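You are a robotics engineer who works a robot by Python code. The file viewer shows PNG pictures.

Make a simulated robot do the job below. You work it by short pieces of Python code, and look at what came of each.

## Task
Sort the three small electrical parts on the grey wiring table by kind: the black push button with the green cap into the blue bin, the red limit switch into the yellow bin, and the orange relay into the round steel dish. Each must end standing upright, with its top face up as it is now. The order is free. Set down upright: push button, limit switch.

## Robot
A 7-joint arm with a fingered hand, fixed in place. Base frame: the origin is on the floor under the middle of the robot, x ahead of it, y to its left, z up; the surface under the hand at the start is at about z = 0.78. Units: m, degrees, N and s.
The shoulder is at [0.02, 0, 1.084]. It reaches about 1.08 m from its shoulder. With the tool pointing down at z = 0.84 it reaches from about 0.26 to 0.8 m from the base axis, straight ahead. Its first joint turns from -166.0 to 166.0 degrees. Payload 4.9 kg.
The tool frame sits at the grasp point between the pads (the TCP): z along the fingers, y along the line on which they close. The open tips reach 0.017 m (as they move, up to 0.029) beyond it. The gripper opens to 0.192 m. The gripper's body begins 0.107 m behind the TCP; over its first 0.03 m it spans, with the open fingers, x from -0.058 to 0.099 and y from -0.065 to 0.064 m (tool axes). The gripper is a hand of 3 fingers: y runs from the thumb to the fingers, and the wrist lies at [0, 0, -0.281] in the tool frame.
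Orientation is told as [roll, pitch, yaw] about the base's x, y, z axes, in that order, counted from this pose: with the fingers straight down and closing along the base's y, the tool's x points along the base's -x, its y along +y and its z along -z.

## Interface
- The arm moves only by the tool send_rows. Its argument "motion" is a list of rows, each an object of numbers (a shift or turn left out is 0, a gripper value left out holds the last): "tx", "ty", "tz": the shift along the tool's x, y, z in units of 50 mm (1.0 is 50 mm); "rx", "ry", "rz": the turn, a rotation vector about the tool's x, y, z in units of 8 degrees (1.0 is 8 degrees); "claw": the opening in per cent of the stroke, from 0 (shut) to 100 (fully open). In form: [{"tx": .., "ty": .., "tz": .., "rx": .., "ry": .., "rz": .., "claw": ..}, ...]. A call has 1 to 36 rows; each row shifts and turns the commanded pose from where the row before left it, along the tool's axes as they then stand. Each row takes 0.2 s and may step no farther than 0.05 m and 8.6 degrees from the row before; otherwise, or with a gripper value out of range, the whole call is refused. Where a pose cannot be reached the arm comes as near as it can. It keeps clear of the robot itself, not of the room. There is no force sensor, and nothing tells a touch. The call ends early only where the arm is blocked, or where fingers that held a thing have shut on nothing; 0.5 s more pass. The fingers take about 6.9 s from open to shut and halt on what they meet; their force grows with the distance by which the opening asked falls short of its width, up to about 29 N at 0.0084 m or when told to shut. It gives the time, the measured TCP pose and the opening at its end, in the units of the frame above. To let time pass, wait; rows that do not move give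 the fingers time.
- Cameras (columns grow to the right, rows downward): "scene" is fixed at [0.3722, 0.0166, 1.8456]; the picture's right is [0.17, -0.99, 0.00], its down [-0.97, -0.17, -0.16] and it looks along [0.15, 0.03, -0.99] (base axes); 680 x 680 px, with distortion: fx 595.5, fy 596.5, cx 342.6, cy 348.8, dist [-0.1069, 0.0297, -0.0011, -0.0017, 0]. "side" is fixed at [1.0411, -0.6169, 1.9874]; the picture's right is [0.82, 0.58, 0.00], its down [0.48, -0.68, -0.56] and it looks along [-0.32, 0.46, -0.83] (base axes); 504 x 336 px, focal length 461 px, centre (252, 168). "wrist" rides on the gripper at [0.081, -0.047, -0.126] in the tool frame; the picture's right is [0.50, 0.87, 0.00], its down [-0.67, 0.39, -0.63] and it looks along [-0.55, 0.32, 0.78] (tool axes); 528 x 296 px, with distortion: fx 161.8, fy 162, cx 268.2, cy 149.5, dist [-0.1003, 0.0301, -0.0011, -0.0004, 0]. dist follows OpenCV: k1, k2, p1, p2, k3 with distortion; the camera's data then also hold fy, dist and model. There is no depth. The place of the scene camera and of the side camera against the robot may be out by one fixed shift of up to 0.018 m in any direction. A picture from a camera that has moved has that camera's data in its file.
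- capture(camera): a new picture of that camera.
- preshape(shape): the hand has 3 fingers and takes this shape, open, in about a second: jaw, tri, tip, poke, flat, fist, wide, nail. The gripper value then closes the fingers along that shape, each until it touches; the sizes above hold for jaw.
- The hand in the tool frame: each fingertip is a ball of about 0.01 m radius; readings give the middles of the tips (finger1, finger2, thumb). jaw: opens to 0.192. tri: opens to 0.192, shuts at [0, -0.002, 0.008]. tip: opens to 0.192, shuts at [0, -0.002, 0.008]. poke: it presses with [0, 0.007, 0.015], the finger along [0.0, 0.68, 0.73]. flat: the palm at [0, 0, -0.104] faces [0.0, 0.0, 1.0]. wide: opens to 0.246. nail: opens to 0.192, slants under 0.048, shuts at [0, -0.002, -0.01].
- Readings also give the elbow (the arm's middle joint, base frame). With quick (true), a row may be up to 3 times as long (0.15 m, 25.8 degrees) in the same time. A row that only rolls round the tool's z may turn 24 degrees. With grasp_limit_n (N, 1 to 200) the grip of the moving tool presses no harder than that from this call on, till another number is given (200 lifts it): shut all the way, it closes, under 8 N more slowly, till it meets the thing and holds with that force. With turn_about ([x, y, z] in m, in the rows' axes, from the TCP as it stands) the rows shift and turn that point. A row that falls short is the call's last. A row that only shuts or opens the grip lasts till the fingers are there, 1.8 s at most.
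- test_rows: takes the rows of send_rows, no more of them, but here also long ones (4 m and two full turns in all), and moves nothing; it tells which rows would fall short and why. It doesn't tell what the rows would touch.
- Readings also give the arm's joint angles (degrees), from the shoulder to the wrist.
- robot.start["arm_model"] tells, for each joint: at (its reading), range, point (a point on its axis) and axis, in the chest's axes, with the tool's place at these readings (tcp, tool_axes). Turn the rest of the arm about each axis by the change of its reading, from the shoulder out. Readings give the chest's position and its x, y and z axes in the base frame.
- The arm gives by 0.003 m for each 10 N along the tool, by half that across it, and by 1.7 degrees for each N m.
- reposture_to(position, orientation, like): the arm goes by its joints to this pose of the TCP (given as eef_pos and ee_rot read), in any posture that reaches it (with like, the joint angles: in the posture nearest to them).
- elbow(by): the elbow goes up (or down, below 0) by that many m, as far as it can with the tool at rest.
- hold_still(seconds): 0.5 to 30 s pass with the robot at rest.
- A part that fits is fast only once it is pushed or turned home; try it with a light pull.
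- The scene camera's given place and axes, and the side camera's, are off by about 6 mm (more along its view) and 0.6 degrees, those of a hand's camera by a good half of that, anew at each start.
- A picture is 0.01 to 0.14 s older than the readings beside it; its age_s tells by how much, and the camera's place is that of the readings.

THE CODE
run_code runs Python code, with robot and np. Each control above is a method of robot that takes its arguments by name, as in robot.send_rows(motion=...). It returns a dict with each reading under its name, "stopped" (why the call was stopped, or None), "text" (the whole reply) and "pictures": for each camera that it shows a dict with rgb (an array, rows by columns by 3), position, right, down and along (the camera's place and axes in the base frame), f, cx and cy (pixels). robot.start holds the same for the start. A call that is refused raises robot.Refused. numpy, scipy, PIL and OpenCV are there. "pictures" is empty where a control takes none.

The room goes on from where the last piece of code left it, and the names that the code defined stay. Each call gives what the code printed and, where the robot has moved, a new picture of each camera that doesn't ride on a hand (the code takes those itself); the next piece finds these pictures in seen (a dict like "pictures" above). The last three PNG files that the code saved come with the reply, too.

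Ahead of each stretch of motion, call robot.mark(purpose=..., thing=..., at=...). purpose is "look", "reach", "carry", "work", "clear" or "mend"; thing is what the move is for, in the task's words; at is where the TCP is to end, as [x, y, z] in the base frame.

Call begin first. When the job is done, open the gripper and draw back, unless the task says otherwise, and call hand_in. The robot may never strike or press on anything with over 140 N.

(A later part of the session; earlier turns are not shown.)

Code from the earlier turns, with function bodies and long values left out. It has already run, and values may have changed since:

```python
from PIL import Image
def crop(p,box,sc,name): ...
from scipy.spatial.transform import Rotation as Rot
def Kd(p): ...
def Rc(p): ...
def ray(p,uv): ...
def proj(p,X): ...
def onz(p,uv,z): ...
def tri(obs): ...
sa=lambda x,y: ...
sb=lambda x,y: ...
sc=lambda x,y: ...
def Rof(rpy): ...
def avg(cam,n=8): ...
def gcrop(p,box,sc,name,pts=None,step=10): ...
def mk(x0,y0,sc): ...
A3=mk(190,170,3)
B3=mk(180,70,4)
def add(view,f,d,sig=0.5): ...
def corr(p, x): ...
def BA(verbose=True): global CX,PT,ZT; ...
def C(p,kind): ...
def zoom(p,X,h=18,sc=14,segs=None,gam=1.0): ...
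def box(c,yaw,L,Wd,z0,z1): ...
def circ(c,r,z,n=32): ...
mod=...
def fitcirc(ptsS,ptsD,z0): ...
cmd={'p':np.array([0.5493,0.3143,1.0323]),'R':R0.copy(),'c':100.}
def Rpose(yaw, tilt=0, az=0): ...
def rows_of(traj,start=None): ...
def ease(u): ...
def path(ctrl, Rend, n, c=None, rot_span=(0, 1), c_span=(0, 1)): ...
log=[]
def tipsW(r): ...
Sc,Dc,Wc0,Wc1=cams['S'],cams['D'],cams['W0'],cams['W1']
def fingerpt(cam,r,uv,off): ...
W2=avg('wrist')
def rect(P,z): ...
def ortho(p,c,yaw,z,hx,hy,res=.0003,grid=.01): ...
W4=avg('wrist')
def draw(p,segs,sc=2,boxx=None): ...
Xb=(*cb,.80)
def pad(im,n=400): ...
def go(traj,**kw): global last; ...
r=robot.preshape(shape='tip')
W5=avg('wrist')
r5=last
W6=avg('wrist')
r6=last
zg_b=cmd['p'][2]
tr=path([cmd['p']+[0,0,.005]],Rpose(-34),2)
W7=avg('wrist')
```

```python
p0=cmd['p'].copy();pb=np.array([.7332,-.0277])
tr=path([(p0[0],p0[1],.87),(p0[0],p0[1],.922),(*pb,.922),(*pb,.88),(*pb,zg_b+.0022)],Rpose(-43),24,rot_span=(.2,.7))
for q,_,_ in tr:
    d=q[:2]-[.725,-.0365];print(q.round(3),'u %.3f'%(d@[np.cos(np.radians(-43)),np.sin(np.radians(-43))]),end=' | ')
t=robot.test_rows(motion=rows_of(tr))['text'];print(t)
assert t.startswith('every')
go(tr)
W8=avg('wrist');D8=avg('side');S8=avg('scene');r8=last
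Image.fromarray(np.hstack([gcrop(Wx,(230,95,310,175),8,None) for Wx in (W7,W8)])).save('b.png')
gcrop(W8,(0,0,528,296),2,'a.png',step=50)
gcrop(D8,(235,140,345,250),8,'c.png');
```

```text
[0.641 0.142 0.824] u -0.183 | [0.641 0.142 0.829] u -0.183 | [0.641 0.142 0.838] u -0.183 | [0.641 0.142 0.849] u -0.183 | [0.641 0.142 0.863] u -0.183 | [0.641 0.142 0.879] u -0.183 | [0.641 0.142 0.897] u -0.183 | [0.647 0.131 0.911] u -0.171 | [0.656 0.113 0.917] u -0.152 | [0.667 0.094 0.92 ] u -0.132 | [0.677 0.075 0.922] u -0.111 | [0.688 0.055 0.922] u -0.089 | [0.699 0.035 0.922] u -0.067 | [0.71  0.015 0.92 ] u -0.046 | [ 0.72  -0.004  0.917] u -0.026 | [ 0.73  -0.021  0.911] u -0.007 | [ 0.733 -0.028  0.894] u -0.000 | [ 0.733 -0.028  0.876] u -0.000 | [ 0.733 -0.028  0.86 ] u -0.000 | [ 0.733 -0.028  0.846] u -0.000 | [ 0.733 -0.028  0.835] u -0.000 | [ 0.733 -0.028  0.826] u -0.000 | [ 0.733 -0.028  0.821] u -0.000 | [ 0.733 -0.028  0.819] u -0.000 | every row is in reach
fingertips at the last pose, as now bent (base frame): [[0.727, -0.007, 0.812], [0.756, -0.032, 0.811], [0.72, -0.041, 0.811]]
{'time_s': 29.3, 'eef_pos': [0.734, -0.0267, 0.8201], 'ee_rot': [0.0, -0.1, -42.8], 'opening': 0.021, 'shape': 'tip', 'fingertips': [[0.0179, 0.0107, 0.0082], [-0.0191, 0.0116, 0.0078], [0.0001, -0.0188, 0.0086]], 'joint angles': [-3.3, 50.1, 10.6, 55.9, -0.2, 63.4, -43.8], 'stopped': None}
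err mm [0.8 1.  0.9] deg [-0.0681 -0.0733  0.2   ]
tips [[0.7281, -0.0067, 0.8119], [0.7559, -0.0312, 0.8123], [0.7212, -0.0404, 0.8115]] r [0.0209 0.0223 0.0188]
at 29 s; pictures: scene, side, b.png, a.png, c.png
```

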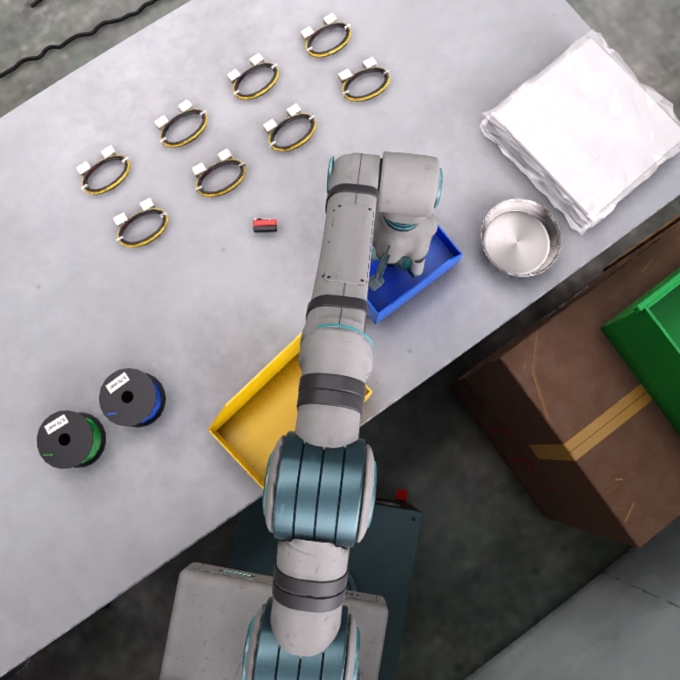

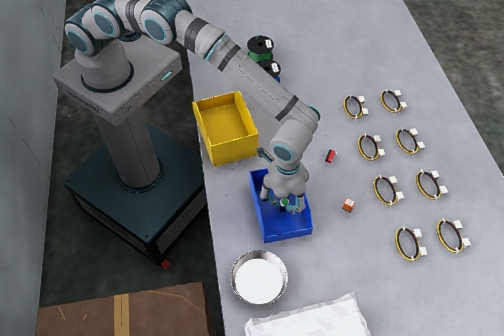

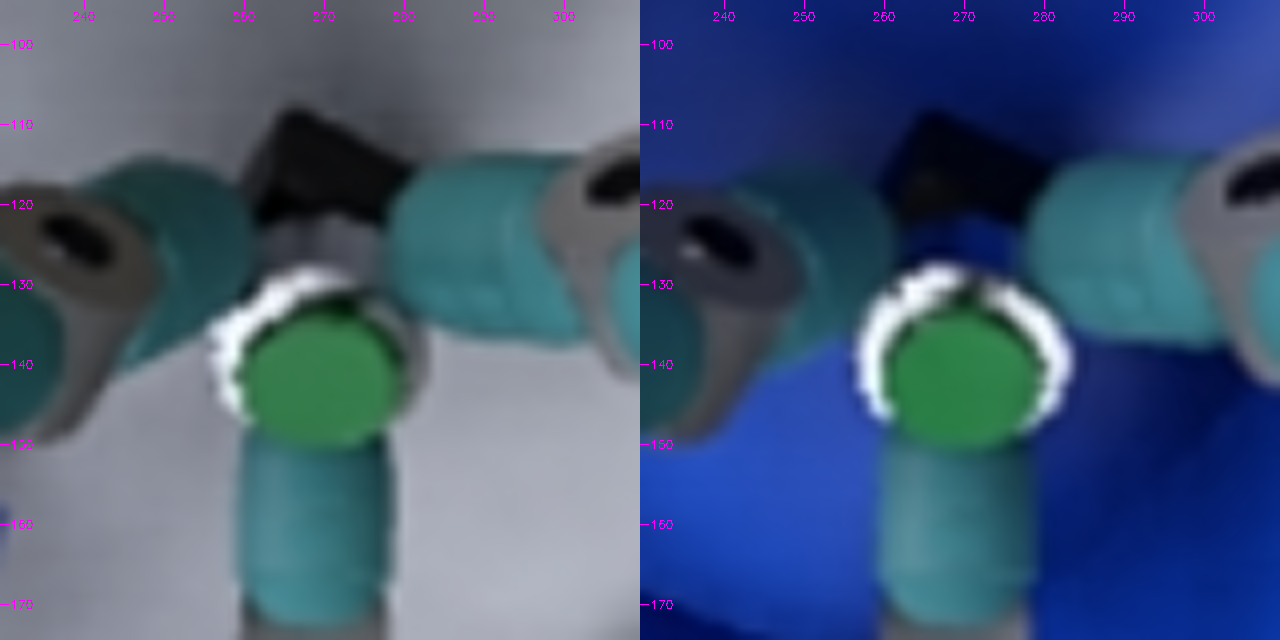

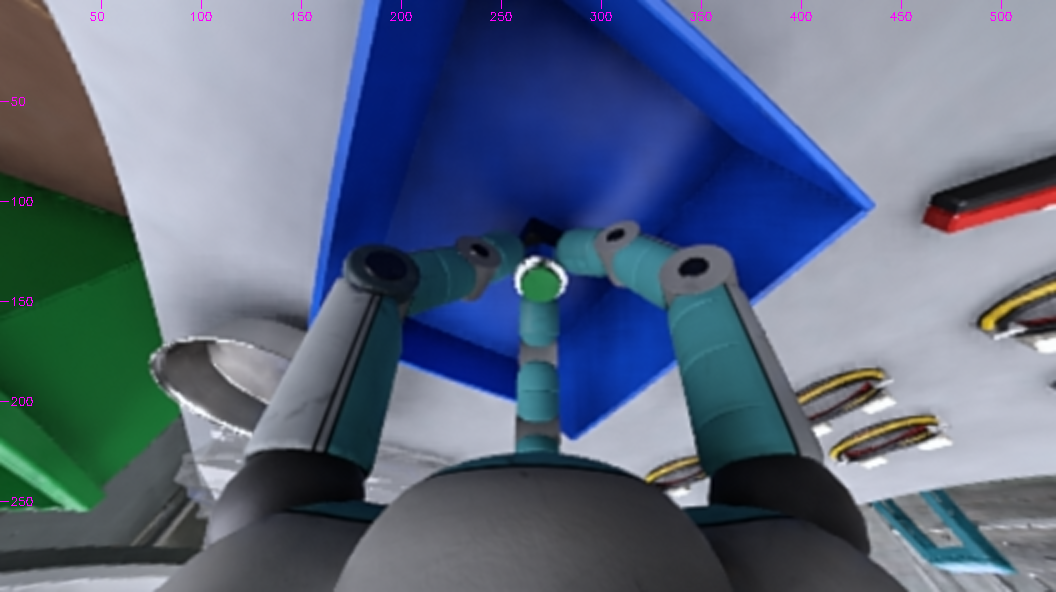

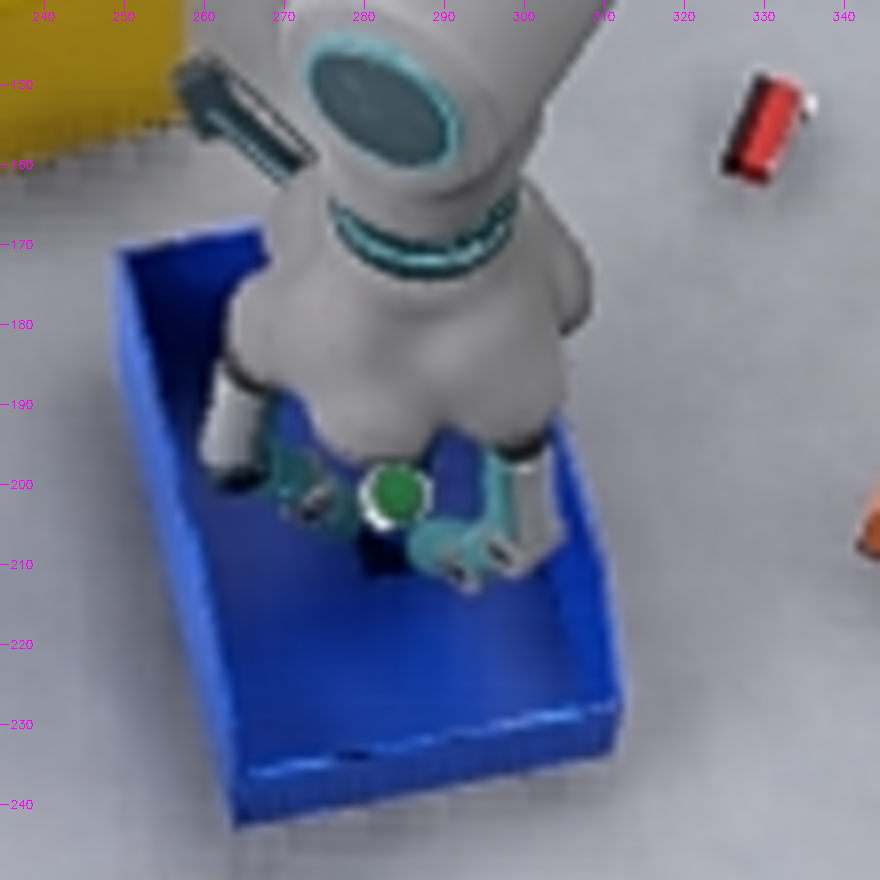

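```python
S8c,D8c,W5c,W6c=C(S8,'S'),C(D8,'D'),C(W5,'W'),C(W6,'W')
m=mk(150,40,5);print([onz(W5c,m(*q),ZT) for q in((757,646),(888,623))])
m=mk(180,70,6);print([onz(W6c,m(*q),ZT) for q in((747,675),(915,645))])
Xs=np.array([.756,.211,.79])
mod['swl']=box((.7555,.2105),99,.042,.021,ZT,ZT+.0145)
L=[(S8c,20,10),(D8c,12,16),(W5c,20,10),(W6c,25,8)]
Image.fromarray(np.vstack([np.hstack([pad(zoom(c,Xs,h=h,sc=k,gam=.8,segs=sg)) for c,h,k in L]) for sg in(None,mod['swl'])])).save('a.png')
Image.fromarray(np.hstack([ortho(c,(.7555,.2105),99,ZT+.0145,.035,.035,res=.00012,grid=.005) for c in (S8c,D8c)])).save('b.png')
mod['rel']=box((.8885,.0812),6,.027,.021,ZT,ZT+.035);Xr=np.array([.8885,.0812,.80])
L=[(Sc,14,14),(Dc,12,16),(W5c,20,10),(C(W2,'W'),25,8)]
Image.fromarray(np.vstack([np.hstack([pad(zoom(c,Xr,h=h,sc=k,gam=.8,segs=sg)) for c,h,k in L]) for sg in(None,mod['rel'])])).save('c.png')
```

```text
[array([0.7494, 0.1893, 0.782 ]), array([0.7412, 0.2321, 0.782 ])]
[array([0.7503, 0.1901, 0.782 ]), array([0.7412, 0.2325, 0.782 ])]
at 29 s; pictures: a.png, b.png, c.png
```

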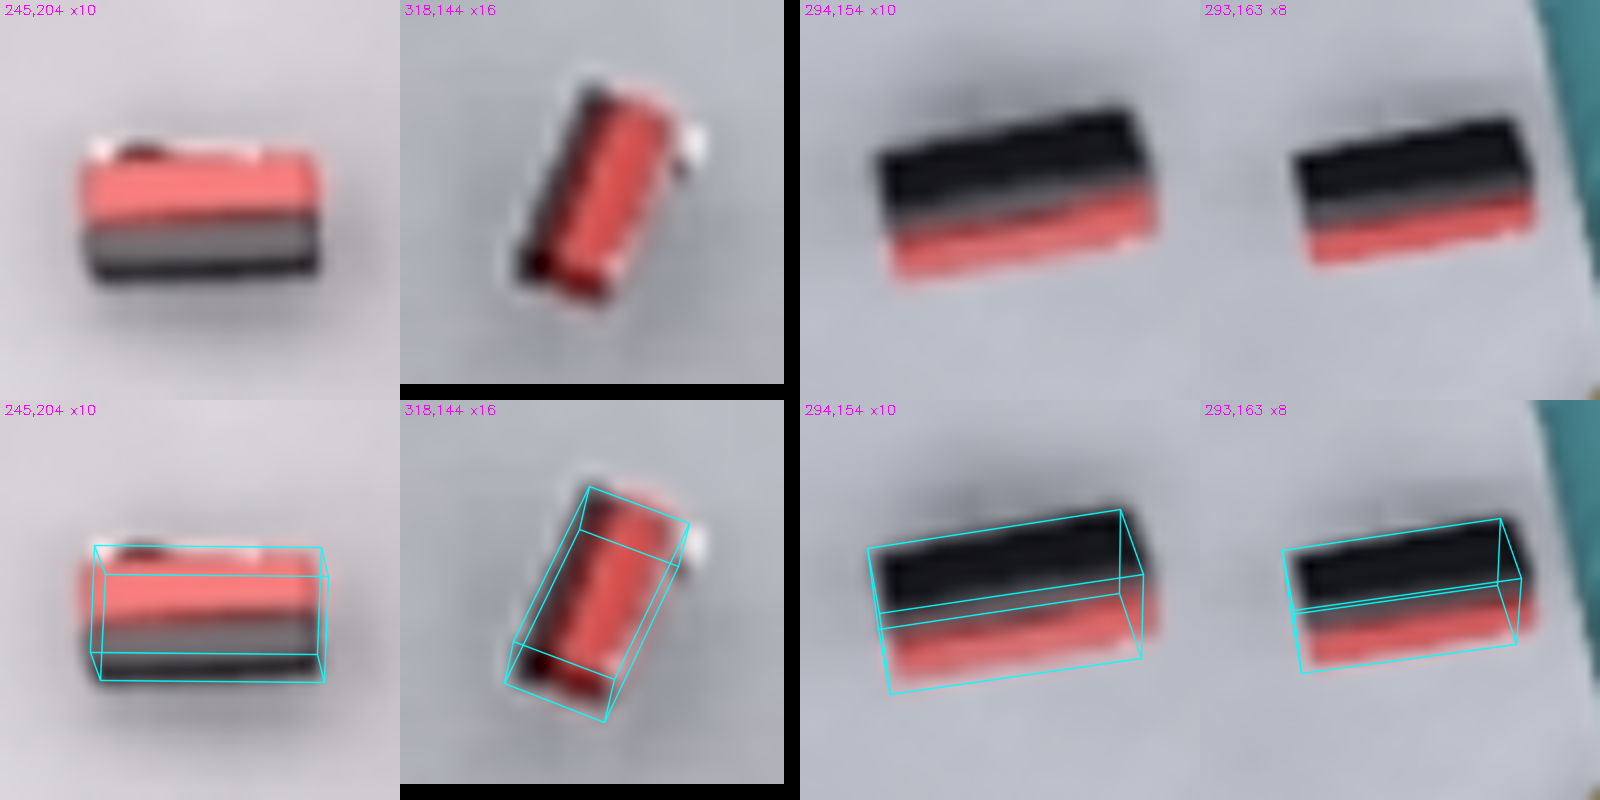

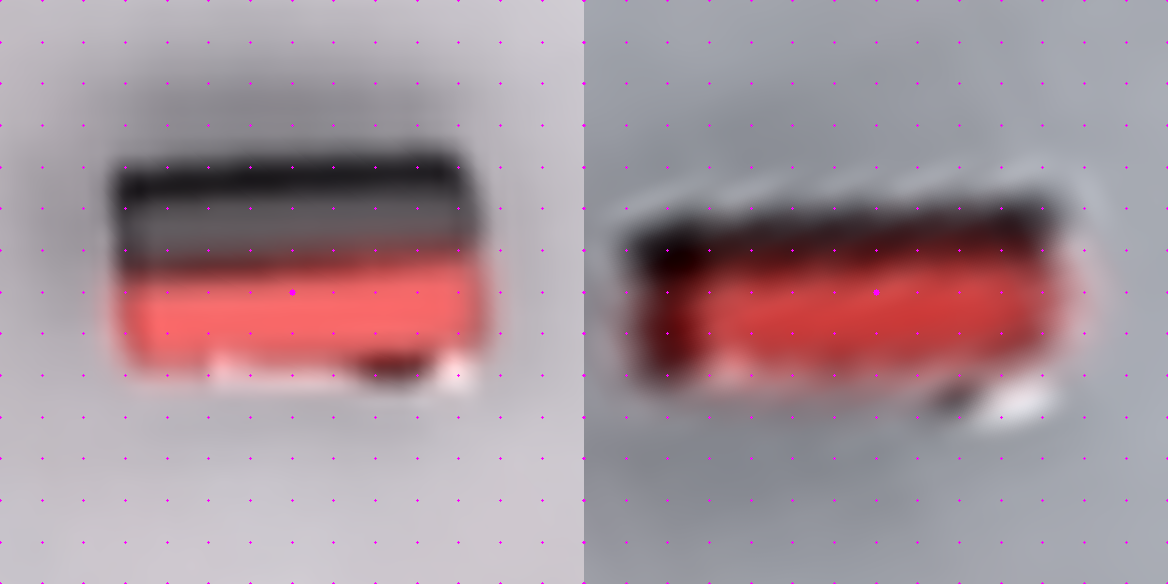

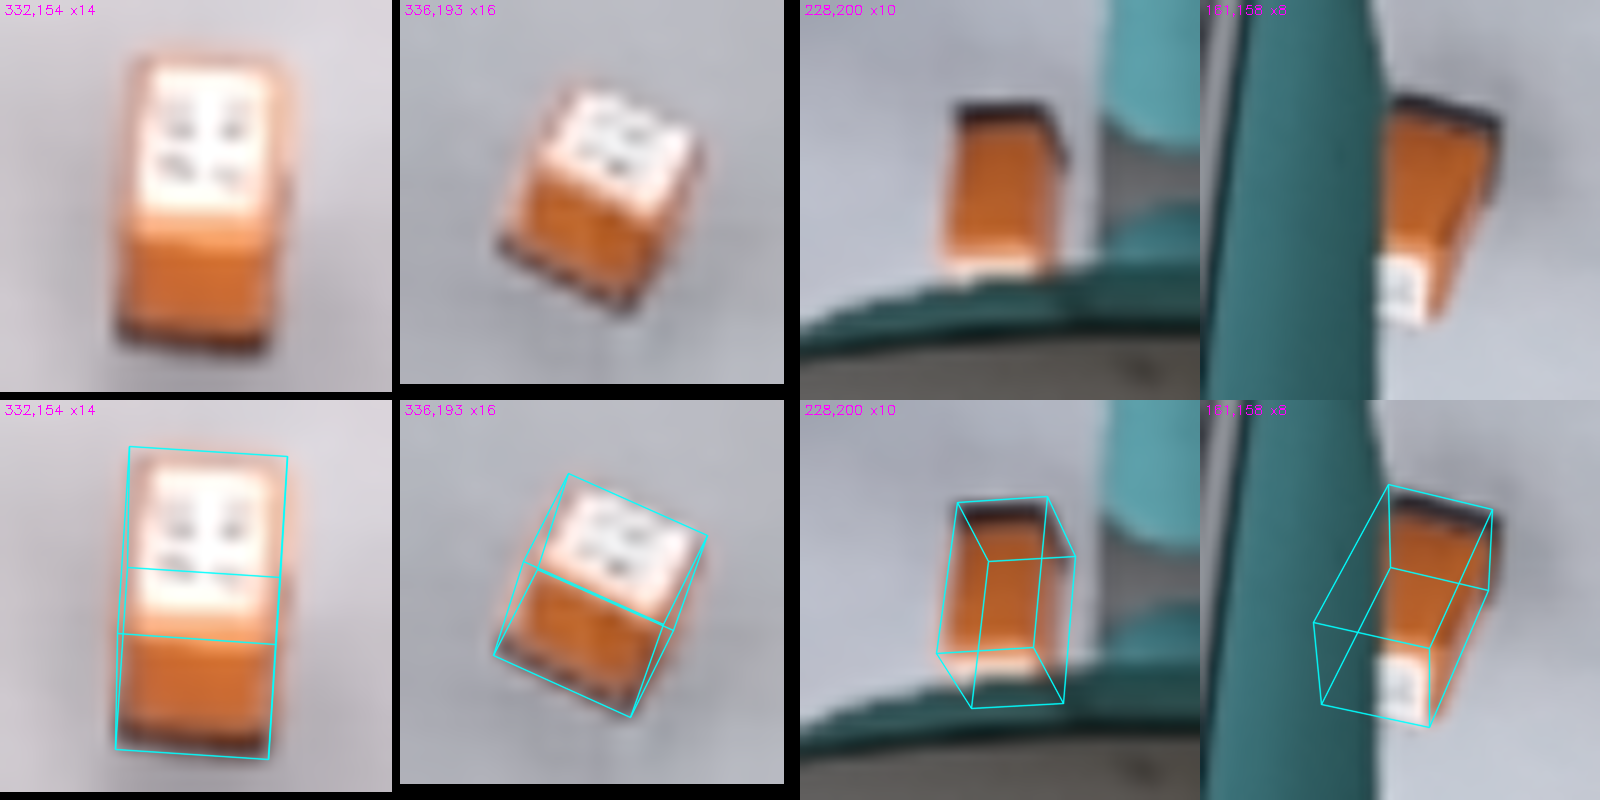

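```python
def handpts(rt):
    # spheres (centre, radius) in the tool frame for tip radius rt (one or three values)
    rt=np.broadcast_to(rt,3);P=[]
    for az,r_ in zip((30,150,270),rt):
        e=np.array([np.cos(np.radians(az)),np.sin(np.radians(az))])
        kn=(np.interp(r_,[.01,.018,.036,.06,.106],[.052,.059,.072,.084,.087]),np.interp(r_,[.018,.036,.106],[-.047,-.052,-.058]))
        dj=(np.interp(r_,[.01,.018,.036,.106],[.031,.0394,.057,.1]),np.interp(r_,[.018,.036,.106],[-.012,-.015,-.021]))
        J=[(.053,-.104,.0125),(*kn,.0125),(*dj,.0105),(r_,.008,.0093)]
        for a,b in zip(J[:-1],J[1:]):
            for q in np.linspace(a,b,10): P.append([*(e*q[0]),q[1],q[2]])
        P.append([*(e*kn[0]),kn[1],.015]);P.append([*(e*dj[0]),dj[1],.013])
    for az in range(30,390,60):
        for z in(-.12,-.135): P.append([.048*np.cos(np.radians(az)),.048*np.sin(np.radians(az)),z,.018])
    P.append([.085,-.049,-.131,.024])
    for z in np.arange(-.16,-.33,-.02): P.append([0,0,z,.055])
    return np.array(P)
def wallpts(c,yaw,L,Wd,h):
    return np.array([np.r_[q[:2],z] for a,b in box(c,yaw,L,Wd,0,0)[0::3] for q in np.linspace(a,b,80) for z in np.arange(h,.782,-.004)])
from scipy.spatial import cKDTree
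DC=np.array([.8035,-.2565])
OB={'blue':cKDTree(wallpts((.725,-.0365),-43,.196,.137,.859)),'yellow':cKDTree(wallpts((.422,.1005),144,.232,.146,.889)),
    'dish':cKDTree(np.array([[DC[0]+r_*np.cos(t),DC[1]+r_*np.sin(t),z] for r_,z in list(zip(np.linspace(.06,.071,12),np.linspace(.784,.826,12)))+[(.076,.826)] for t in np.linspace(0,6.283,200)]))}
def clear(p,R,rt):
    H=handpts(rt);X=p+H[:,:3]@R.T
    d={k:round(float((t.query(X)[0]-H[:,3]).min()-.0015)*1000,1) for k,t in OB.items()};d['table']=round(float((X[:,2]-H[:,3]).min()-ZT)*1000,1);return d
print('rim',fitcirc([A3(*q) for q in((985,85),(872,198),(1113,208),(1000,322),(905,118),(1078,120),(1080,288),(908,284))],[B3(*q) for q in((317,719),(203,828),(432,828),(318,938))],.83),onz(Sc,A3(980,219),ZT+.002))
print('now',clear(cmd['p'],cmd['R'],.028))
Rr=Rpose(6,19,6)
cr=np.array([.8888,.0813,ZT+.0215])
off=np.array([0,-.0048,.008])   # relay's axis in the tool frame, at the tips' plane
pg=cr-Rr@off;print('grasp',pg,clear(pg,Rr,.034))
azd=-18;Rd=Rpose(azd,19,azd)
for sh in(0,.01,.015,.02,.025):
    a=np.radians(azd-30);pd_=np.r_[DC+sh*np.array([np.cos(a),np.sin(a)]),cr[2]+.002]-Rd@off
    print(sh,pd_,clear(pd_,Rd,.024),clear(pd_,Rd,.031))
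p0=cmd['p'].copy()
tr=path([(p0[0],p0[1],.88),(p0[0],p0[1],.925),(pg[0],pg[1],.925),pg+[0,0,.035]],Rr,22,rot_span=(.25,.8))
print(robot.test_rows(motion=rows_of(tr+[(pg,Rr,None)]))['text'])
for q,Q,_ in tr: print(q.round(3),clear(q,Q,.03 if q[2]<.87 and q[0]<.8 else .034))
print(max(np.linalg.norm([d['rx'],d['ry'],d['rz']]) for d in rows_of(tr))*8)
```

```text
rim (array([ 0.8023, -0.2556,  0.0751,  0.8248]), np.float64(0.002557638208749241)) [ 0.8054 -0.2593  0.784 ]
now {'blue': 1.0, 'yellow': 109.9, 'dish': 128.0, 'table': 19.9}
grasp [0.8857 0.0858 0.8111] {'blue': 23.1, 'yellow': 195.5, 'dish': 190.3, 'table': 2.6}
0 [ 0.8025 -0.2511  0.8131] {'blue': 30.2, 'yellow': 280.5, 'dish': -8.3, 'table': 7.4} {'blue': 26.7, 'yellow': 280.5, 'dish': -11.5, 'table': 5.5}
0.01 [ 0.8092 -0.2586  0.8131] {'blue': 37.8, 'yellow': 290.5, 'dish': -1.7, 'table': 7.4} {'blue': 33.7, 'yellow': 290.5, 'dish': -5.7, 'table': 5.5}
0.015 [ 0.8125 -0.2623  0.8131] {'blue': 41.9, 'yellow': 295.5, 'dish': 0.2, 'table': 7.4} {'blue': 37.6, 'yellow': 295.5, 'dish': -2.0, 'table': 5.5}
0.02 [ 0.8159 -0.266   0.8131] {'blue': 46.1, 'yellow': 300.5, 'dish': 2.7, 'table': 7.4} {'blue': 41.7, 'yellow': 300.5, 'dish': -1.9, 'table': 5.5}
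0.025 [ 0.8192 -0.2697  0.8131] {'blue': 50.4, 'yellow': 305.5, 'dish': 0.8, 'table': 7.4} {'blue': 45.8, 'yellow': 305.5, 'dish': -5.0, 'table': 5.5}
every row is in reach
fingertips at the last pose, as now bent (base frame): [[0.87, 0.096, 0.797], [0.905, 0.1, 0.809], [0.89, 0.068, 0.803]]
[ 0.733 -0.028  0.821] {'blue': 1.5, 'yellow': 110.8, 'dish': 128.1, 'table': 21.9}
[ 0.733 -0.028  0.827] {'blue': 5.8, 'yellow': 113.5, 'dish': 128.5, 'table': 27.5}
[ 0.733 -0.028  0.836] {'blue': 9.9, 'yellow': 118.2, 'dish': 129.7, 'table': 36.5}
[ 0.733 -0.028  0.848] {'blue': 15.0, 'yellow': 125.0, 'dish': 132.2, 'table': 48.4}
[ 0.733 -0.028  0.862] {'blue': 19.6, 'yellow': 134.1, 'dish': 136.4, 'table': 63.0}
[ 0.733 -0.028  0.879] {'blue': 28.5, 'yellow': 145.3, 'dish': 141.9, 'table': 79.7}
[ 0.733 -0.028  0.898] {'blue': 38.6, 'yellow': 153.7, 'dish': 149.3, 'table': 98.0}
[ 0.74  -0.023  0.914] {'blue': 45.1, 'yellow': 160.2, 'dish': 156.6, 'table': 113.9}
[ 0.756 -0.011  0.92 ] {'blue': 43.6, 'yellow': 168.2, 'dish': 161.3, 'table': 119.6}
[0.774 0.002 0.923] {'blue': 43.2, 'yellow': 175.7, 'dish': 165.3, 'table': 121.6}
[0.792 0.016 0.925] {'blue': 47.3, 'yellow': 183.2, 'dish': 170.7, 'table': 121.8}
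[0.809 0.029 0.925] {'blue': 46.6, 'yellow': 189.9, 'dish': 178.1, 'table': 121.0}
[0.827 0.042 0.924] {'blue': 53.3, 'yellow': 195.7, 'dish': 187.1, 'table': 118.7}
[0.844 0.054 0.92 ] {'blue': 64.1, 'yellow': 201.5, 'dish': 196.5, 'table': 113.5}
[0.858 0.066 0.912] {'blue': 71.1, 'yellow': 206.2, 'dish': 204.9, 'table': 105.0}
[0.87  0.074 0.901] {'blue': 75.3, 'yellow': 209.0, 'dish': 209.2, 'table': 93.1}
[0.878 0.08  0.888] {'blue': 77.4, 'yellow': 209.2, 'dish': 209.1, 'table': 79.3}
[0.883 0.084 0.874] {'blue': 76.8, 'yellow': 207.3, 'dish': 206.8, 'table': 65.8}
[0.885 0.085 0.863] {'blue': 71.2, 'yellow': 204.9, 'dish': 203.8, 'table': 54.2}
[0.886 0.086 0.854] {'blue': 65.5, 'yellow': 202.9, 'dish': 201.2, 'table': 45.2}
[0.886 0.086 0.848] {'blue': 59.9, 'yellow': 201.5, 'dish': 199.4, 'table': 39.6}
[0.886 0.086 0.846] {'blue': 57.9, 'yellow': 201.1, 'dish': 198.8, 'table': 37.6}
6.473454811026335
at 29 s; pictures: scene, side
```

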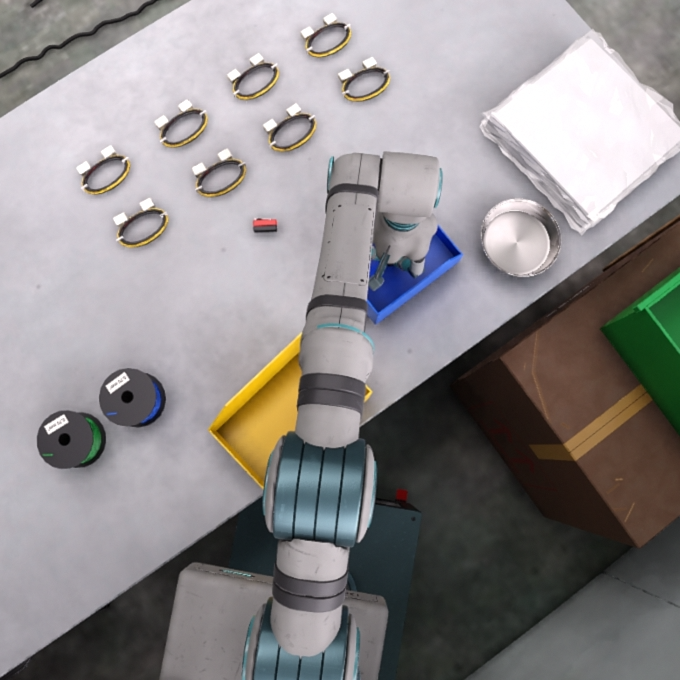

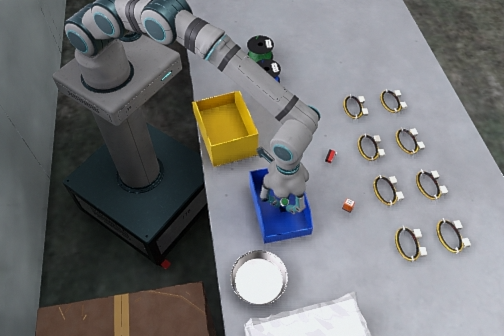

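```python
from scipy.optimize import minimize
def dclear(p,R,rt,key='dish'):
    H=handpts(rt);X=p+H[:,:3]@R.T;return (OB[key].query(X)[0]-H[:,3]).min()-.0015
for tl,hc in((19,.0215),(17.5,.0215),(17.5,.024)):
  for rel in(0,-15,-30,15,30):
    Rd=Rpose(azd+rel,tl,azd)
    f=lambda x:-min(dclear(np.r_[DC+x/1000,ZT+hc+.002]-Rd@off,Rd,r_) for r_ in(.028,))
    o=minimize(f,[12,-12],method='Nelder-Mead',options=dict(initial_simplex=[[12,-12],[20,-12],[12,-3]],xatol=.3))
    print(tl,hc,rel,o.x.round(1),round(-o.fun*1000,1))
for tl in(16.5,17,17.5,18):
    Rr=Rpose(6,tl,6);pg=np.array([.8888,.0813,ZT+.023])-Rr@off
    print(tl,robot.test_rows(motion=rows_of([(np.array([.8,.03,.92]),Rr,None),(pg+[0,0,.05],Rr,None),(pg+[0,0,.025],Rr,None),(pg,Rr,None)]))['text'].split('\n')[0])
Image.fromarray(np.hstack([ortho(c,DC,0,.825,.09,.09,res=.00035) for c in (Sc,Dc,C(W4,'W'))])).save('a.png')
Image.fromarray(np.hstack([ortho(c,DC,0,.825,.09,.09,res=.00035) for c in (C(W8,'W'),)]+[ortho(c,DC,0,.785,.09,.09,res=.00035) for c in (Sc,Dc)])).save('b.png')
o=minimize(lambda x:-dclear(cmd['p']+[x[0]*.00068,x[0]*.00073,0],cmd['R'],.027,'blue'),[1.],method='Nelder-Mead');print(o.x,o.fun)
```

```text
19 0.0215 0 [ 19.9 -12.9] 2.8
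19 0.0215 -15 [ 16.9 -12.1] 4.9
19 0.0215 -30 [15.7 -9.4] 5.8
19 0.0215 15 [ 21.3 -12.3] 1.3
19 0.0215 30 [ 22.4 -11.6] 0.5
17.5 0.0215 0 [ 16.6 -12.2] 3.5
17.5 0.0215 -15 [ 13.9 -10.9] 5.4
17.5 0.0215 -30 [12.9 -8.6] 5.7
17.5 0.0215 15 [ 18.9 -11.9] 2.0
17.5 0.0215 30 [ 20.3 -11. ] 1.2
17.5 0.024 0 [ 16.7 -11. ] 5.3
17.5 0.024 -15 [ 14.5 -10.4] 6.9
17.5 0.024 -30 [13.8 -8.8] 7.5
17.5 0.024 15 [ 18.6 -10.9] 3.7
17.5 0.024 30 [ 19.8 -10.8] 2.9
16.5 every row is in reach
17 every row is in reach
17.5 every row is in reach
18 every row is in reach
[4.3477] -0.005194266763003599
at 29 s; pictures: scene, side, a.png, b.png
```

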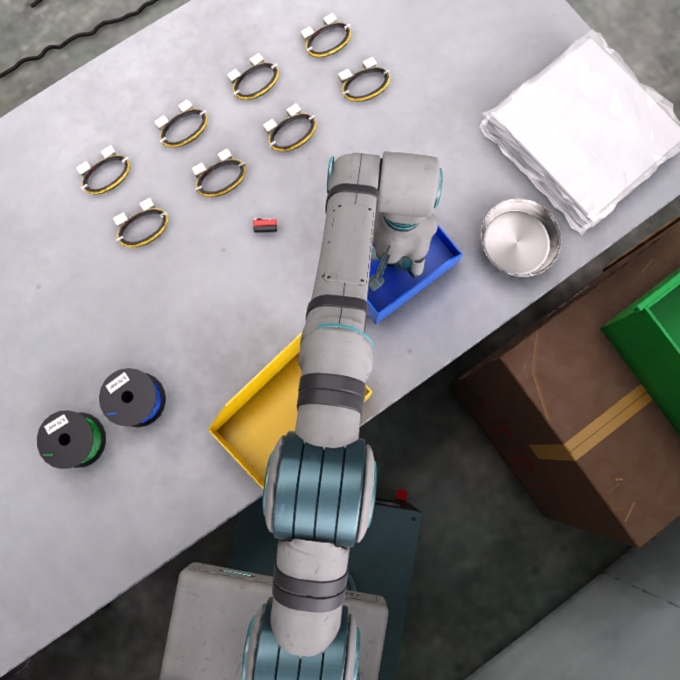

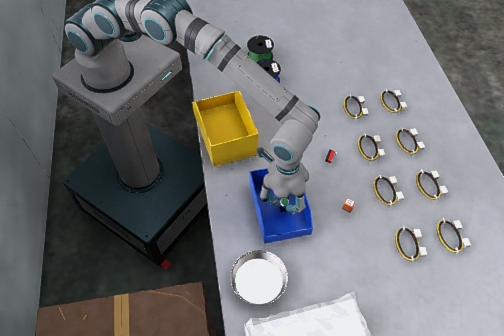

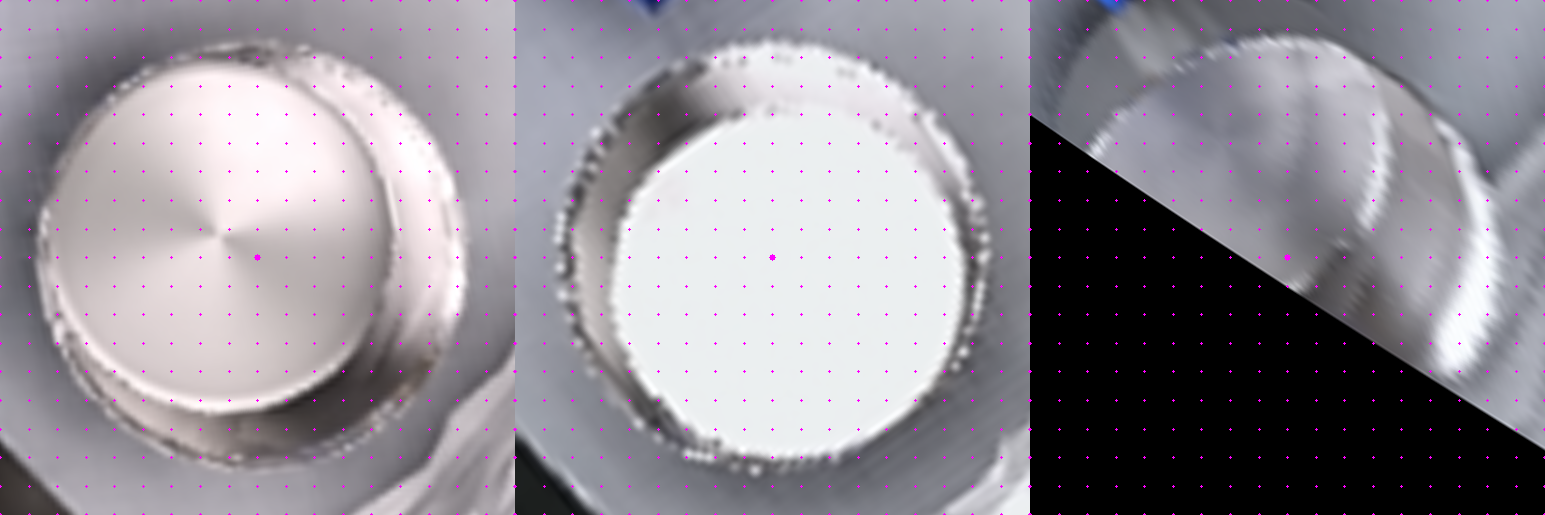

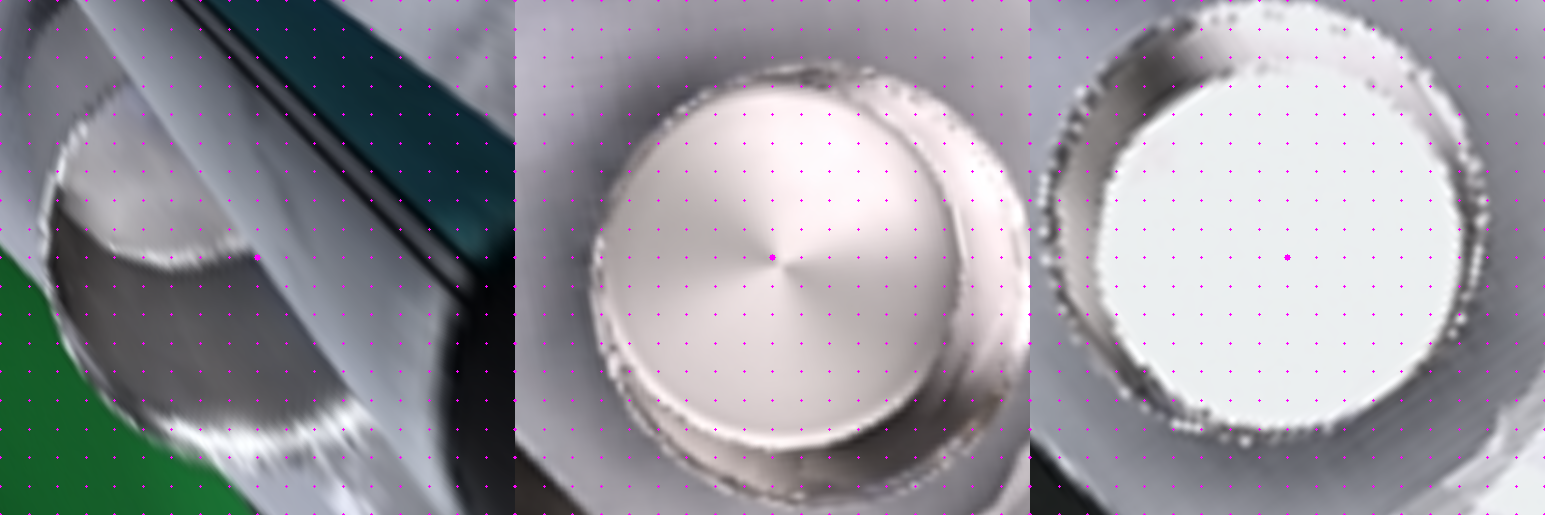

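```python
Rr=Rpose(6,17.5,6);cr=np.array([.8888,.0813,ZT+.023]);pg=cr-Rr@off
p0=cmd['p'].copy()
robot.mark(purpose='clear',thing='black push button with the green cap',at=[p0[0],p0[1],.875])
tr=[(p0,cmd['R'],17.5)];cmd['c']=17.5
tr+=path([(p0[0],p0[1],.875)],cmd['R'],5)
go(tr)
W9=avg('wrist',3);gcrop(W9,(150,30,390,200),4,'c.png',step=20)
robot.mark(purpose='reach',thing='orange relay',at=pg.tolist())
tr=path([(p0[0],p0[1],.915),(pg[0],pg[1],.915),pg+[0,0,.04]],Rr,15,c=25,rot_span=(0,.8),c_span=(0,.2))
t=robot.test_rows(motion=rows_of(tr))['text'];print(t);assert t.startswith('every')
print(min(min(clear(q,Q,.034).values()) for q,Q,_ in tr))
go(tr)
W10=avg('wrist');r10=last
gcrop(W10,(150,40,390,220),5,'a.png',step=20,pts=proj(C(W10,'W'),tipsW(r10)))
Image.fromarray(np.hstack([zoom(C(W10,'W'),Xr,h=35,sc=9,segs=sg,gam=.8) for sg in (None,mod['rel'])])).save('b.png')
```

```text
{'time_s': 31.5, 'eef_pos': [0.7332, -0.0275, 0.8741], 'ee_rot': [0.0, -0.1, -42.8], 'opening': 0.0332, 'shape': 'tip', 'fingertips': [[0.0228, 0.0133, 0.0081], [-0.0231, 0.0134, 0.0072], [-0.0004, -0.0274, 0.0077]], 'joint angles': [-3.4, 46.8, 9.0, 56.0, -0.2, 68.0, -43.8], 'stopped': None}
err mm [ 0.   0.2 -0.9] deg [-0.0681 -0.0733  0.2   ]
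tips [[0.7255, -0.0023, 0.866], [0.7593, -0.0334, 0.8669], [0.7149, -0.0479, 0.8664]] r [0.0264 0.0267 0.0274]
every row is in reach
fingertips at the last pose, as now bent (base frame): [[0.865, 0.097, 0.838], [0.908, 0.102, 0.852], [0.891, 0.06, 0.845]]
27.7
{'time_s': 34.8, 'eef_pos': [0.8871, 0.0867, 0.852], 'ee_rot': [-0.1, -17.4, 6.1], 'opening': 0.0465, 'shape': 'tip', 'fingertips': [[0.0278, 0.0169, 0.0078], [-0.0281, 0.0171, 0.0073], [-0.0001, -0.0338, 0.0079]], 'joint angles': [-10.6, 76.6, -2.8, 24.3, -1.5, 64.7, -85.1], 'stopped': None}
err mm [ 1.1942  0.8778 -0.6351] deg [-0.1054  0.0894  0.07  ]
tips [[0.8613, 0.1009, 0.8362], [0.9141, 0.1068, 0.8534], [0.8931, 0.0533, 0.8445]] r [0.0325 0.0329 0.0338]
at 35 s; pictures: scene, side, c.png, a.png, b.png
```

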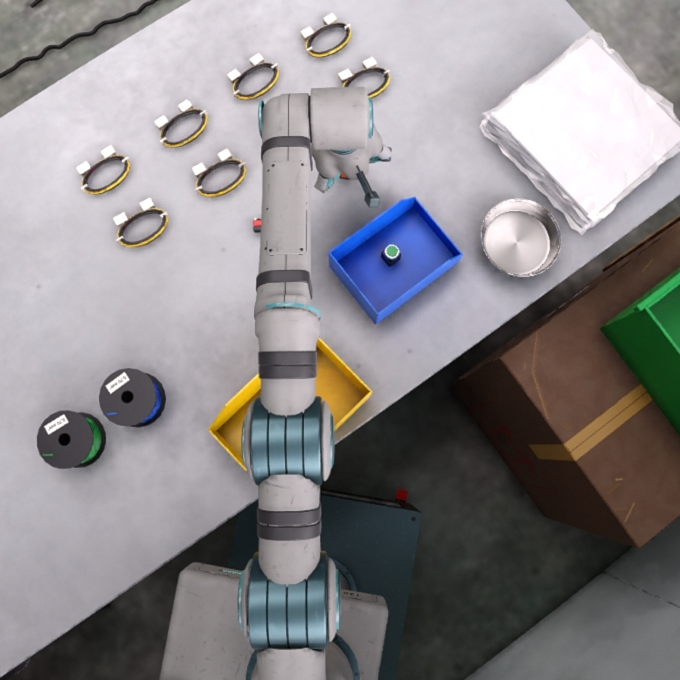

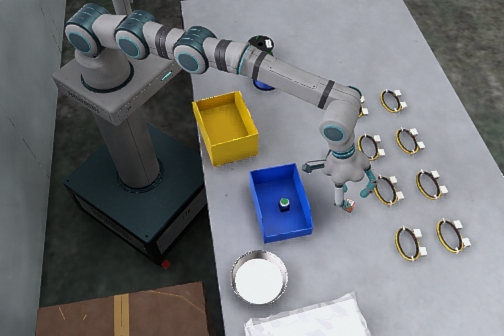

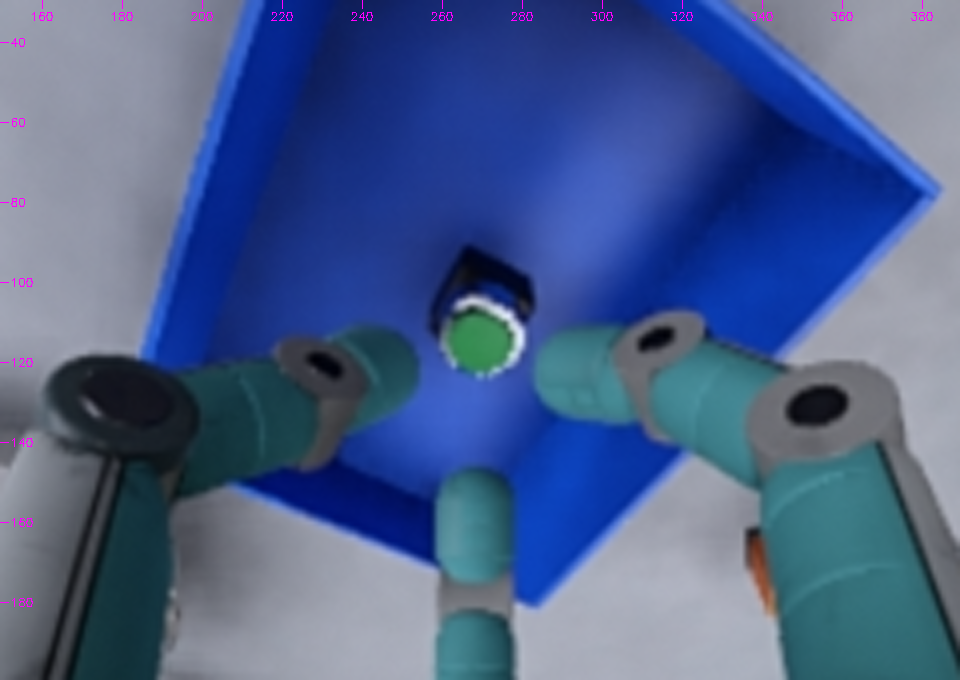

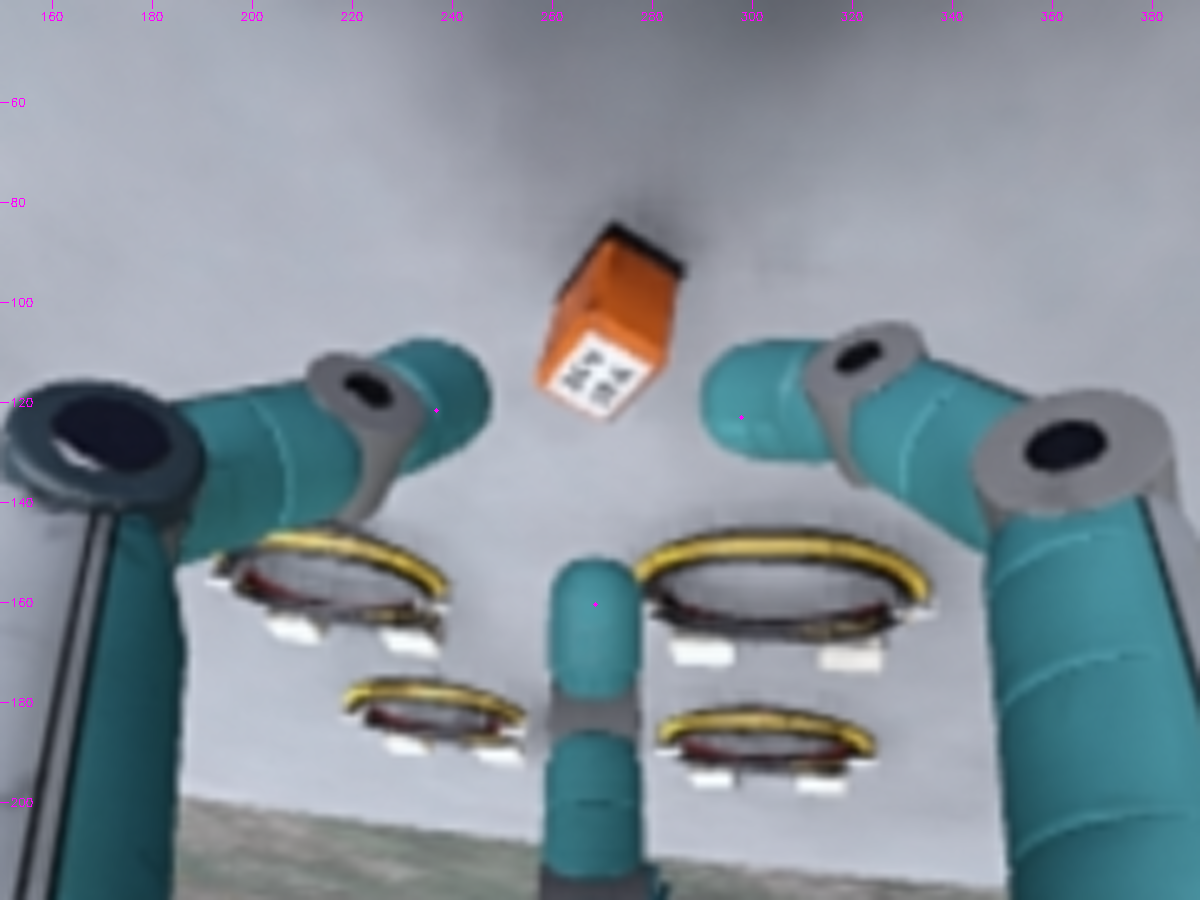

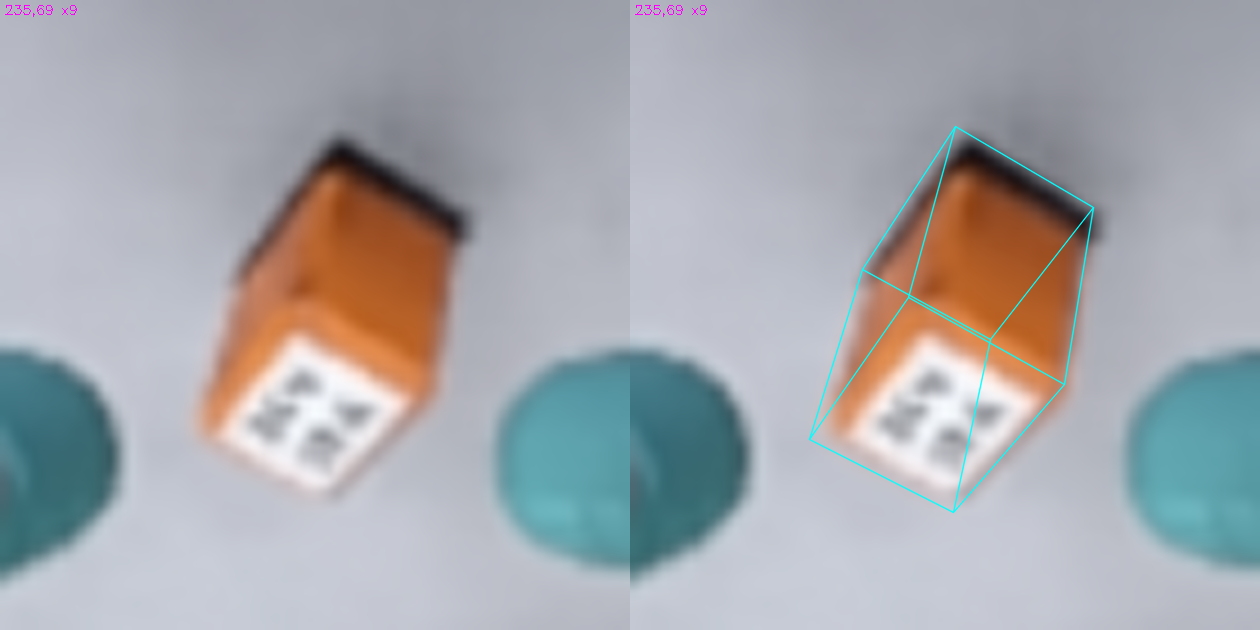

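```python
W10c=C(W10,'W');m=mk(235,69,9)
print([onz(W10c,m(*q),ZT) for q in((337,135),(474,217),(235,276))])
lab=tri([(W10c,m(312,415)),(Sc,sa(581,143)),(Dc,sb(762,648))]);print(lab)
for h in(.032,.034,.036): print(h,onz(W10c,m(312,415),ZT+h),[onz(W10c,m(*q),ZT+h) for q in((295,332),(411,401),(323,496),(217,437))])
mod['rel']=box((.8891,.0824),6.5,.0252,.0198,ZT,ZT+.034)
Image.fromarray(np.hstack([zoom(W10c,Xr,h=28,sc=12,segs=sg,gam=1.2) for sg in (None,mod['rel'])])).save('b.png')
from scipy.optimize import brentq
rr=brentq(lambda r:(.866*r-(12.6-1.5))**2+(1.5*r-9.3-19.8+1.5)**2-10.8**2,20,30);print(rr,'offset',-rr+9.3+9.9,'normal',np.degrees(np.arctan2(1.5*rr-27.6,.866*rr-11.1)))
```

```text
[array([0.8762, 0.0712, 0.782 ]), array([0.8741, 0.0922, 0.782 ]), array([0.9038, 0.0731, 0.782 ])]
(array([0.8885, 0.0815, 0.8177]), [array([-0.9,  0.4]), array([-0.5,  0.3]), array([-0.1,  0.1])])
0.032 [0.8905 0.0835 0.814 ] [array([0.8812, 0.0745, 0.814 ]), array([0.8803, 0.0911, 0.814 ]), array([0.9012, 0.0927, 0.814 ]), array([0.9021, 0.0765, 0.814 ])]
0.034 [0.8888 0.0827 0.816 ] [array([0.8797, 0.0739, 0.816 ]), array([0.8787, 0.0902, 0.816 ]), array([0.8993, 0.0917, 0.816 ]), array([0.9002, 0.0758, 0.816 ])]
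0.036 [0.8871 0.0819 0.818 ] [array([0.8781, 0.0732, 0.818 ]), array([0.8772, 0.0893, 0.818 ]), array([0.8975, 0.0908, 0.818 ]), array([0.8983, 0.0751, 0.818 ])]
22.75227881621963 offset -3.552278816219628 normal 37.19166026774718
at 35 s; pictures: b.png
```

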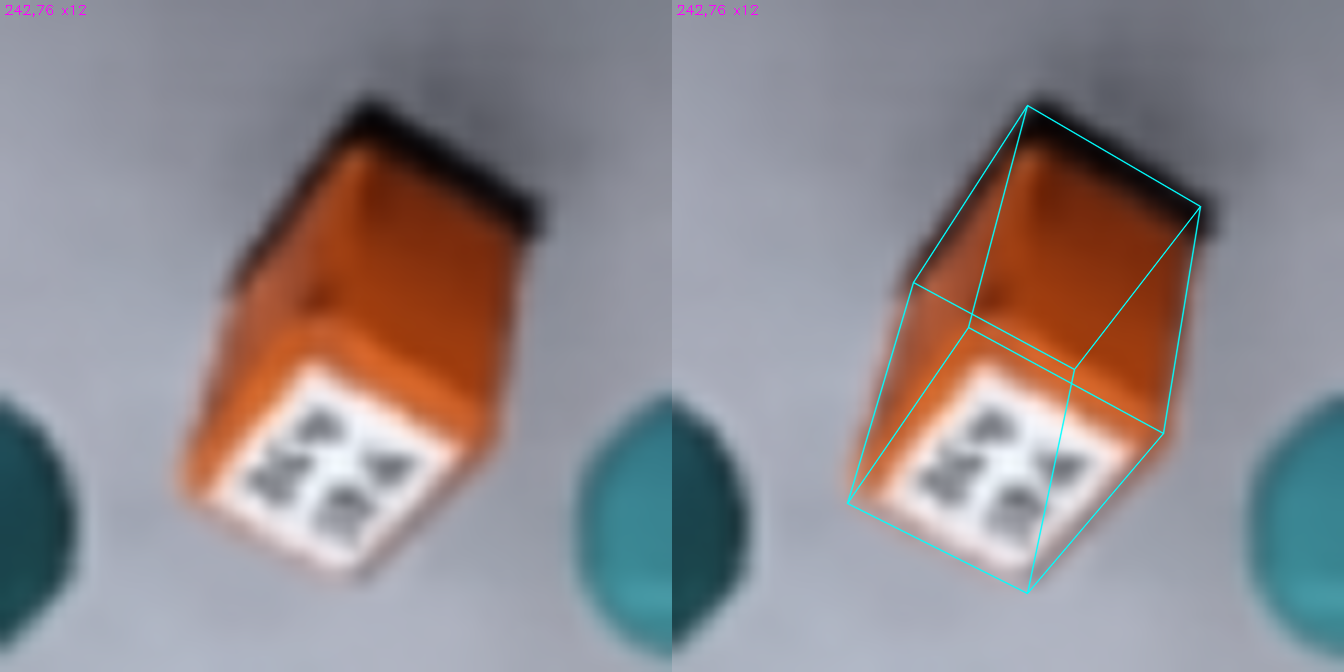

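```python
off=np.array([0,-.0038,.008]);cr=np.array([.8888,.0826,ZT+.0225]);pg=cr-Rr@off;print(pg)
tr=path([pg-[-.001,.0007,.0004]],Rr,6)
tr+=[(tr[-1][0],tr[-1][1],0.)]*2
go(tr,grasp_limit_n=5)
W11=avg('wrist');r11=last
gcrop(W11,(180,70,360,200),6,'a.png',step=20,pts=proj(C(W11,'W'),tipsW(r11)))
Image.fromarray(np.hstack([zoom(C(W11,'W'),Xr,h=35,sc=9,segs=sg) for sg in (None,mod['rel'])])).save('b.png')
```

```text
[0.886  0.0861 0.8121]
{'time_s': 37.7, 'eef_pos': [0.8853, 0.0858, 0.8119], 'ee_rot': [-0.1, -17.4, 6.1], 'opening': 0.0234, 'shape': 'tip', 'fingertips': [[0.02, 0.0124, 0.0075], [-0.021, 0.0127, 0.0092], [0.0, -0.0216, 0.0091]], 'joint angles': [-10.7, 77.8, -1.1, 25.0, -1.6, 61.0, -84.9], 'stopped': None}
err mm [-1.7103  0.3723  0.1649] deg [-0.1054  0.0894  0.07  ]
tips [[0.8672, 0.0963, 0.7987], [0.9066, 0.1008, 0.8094], [0.8903, 0.0646, 0.8033]] r [0.0235 0.0245 0.0216]
at 38 s; pictures: scene, side, a.png, b.png
```

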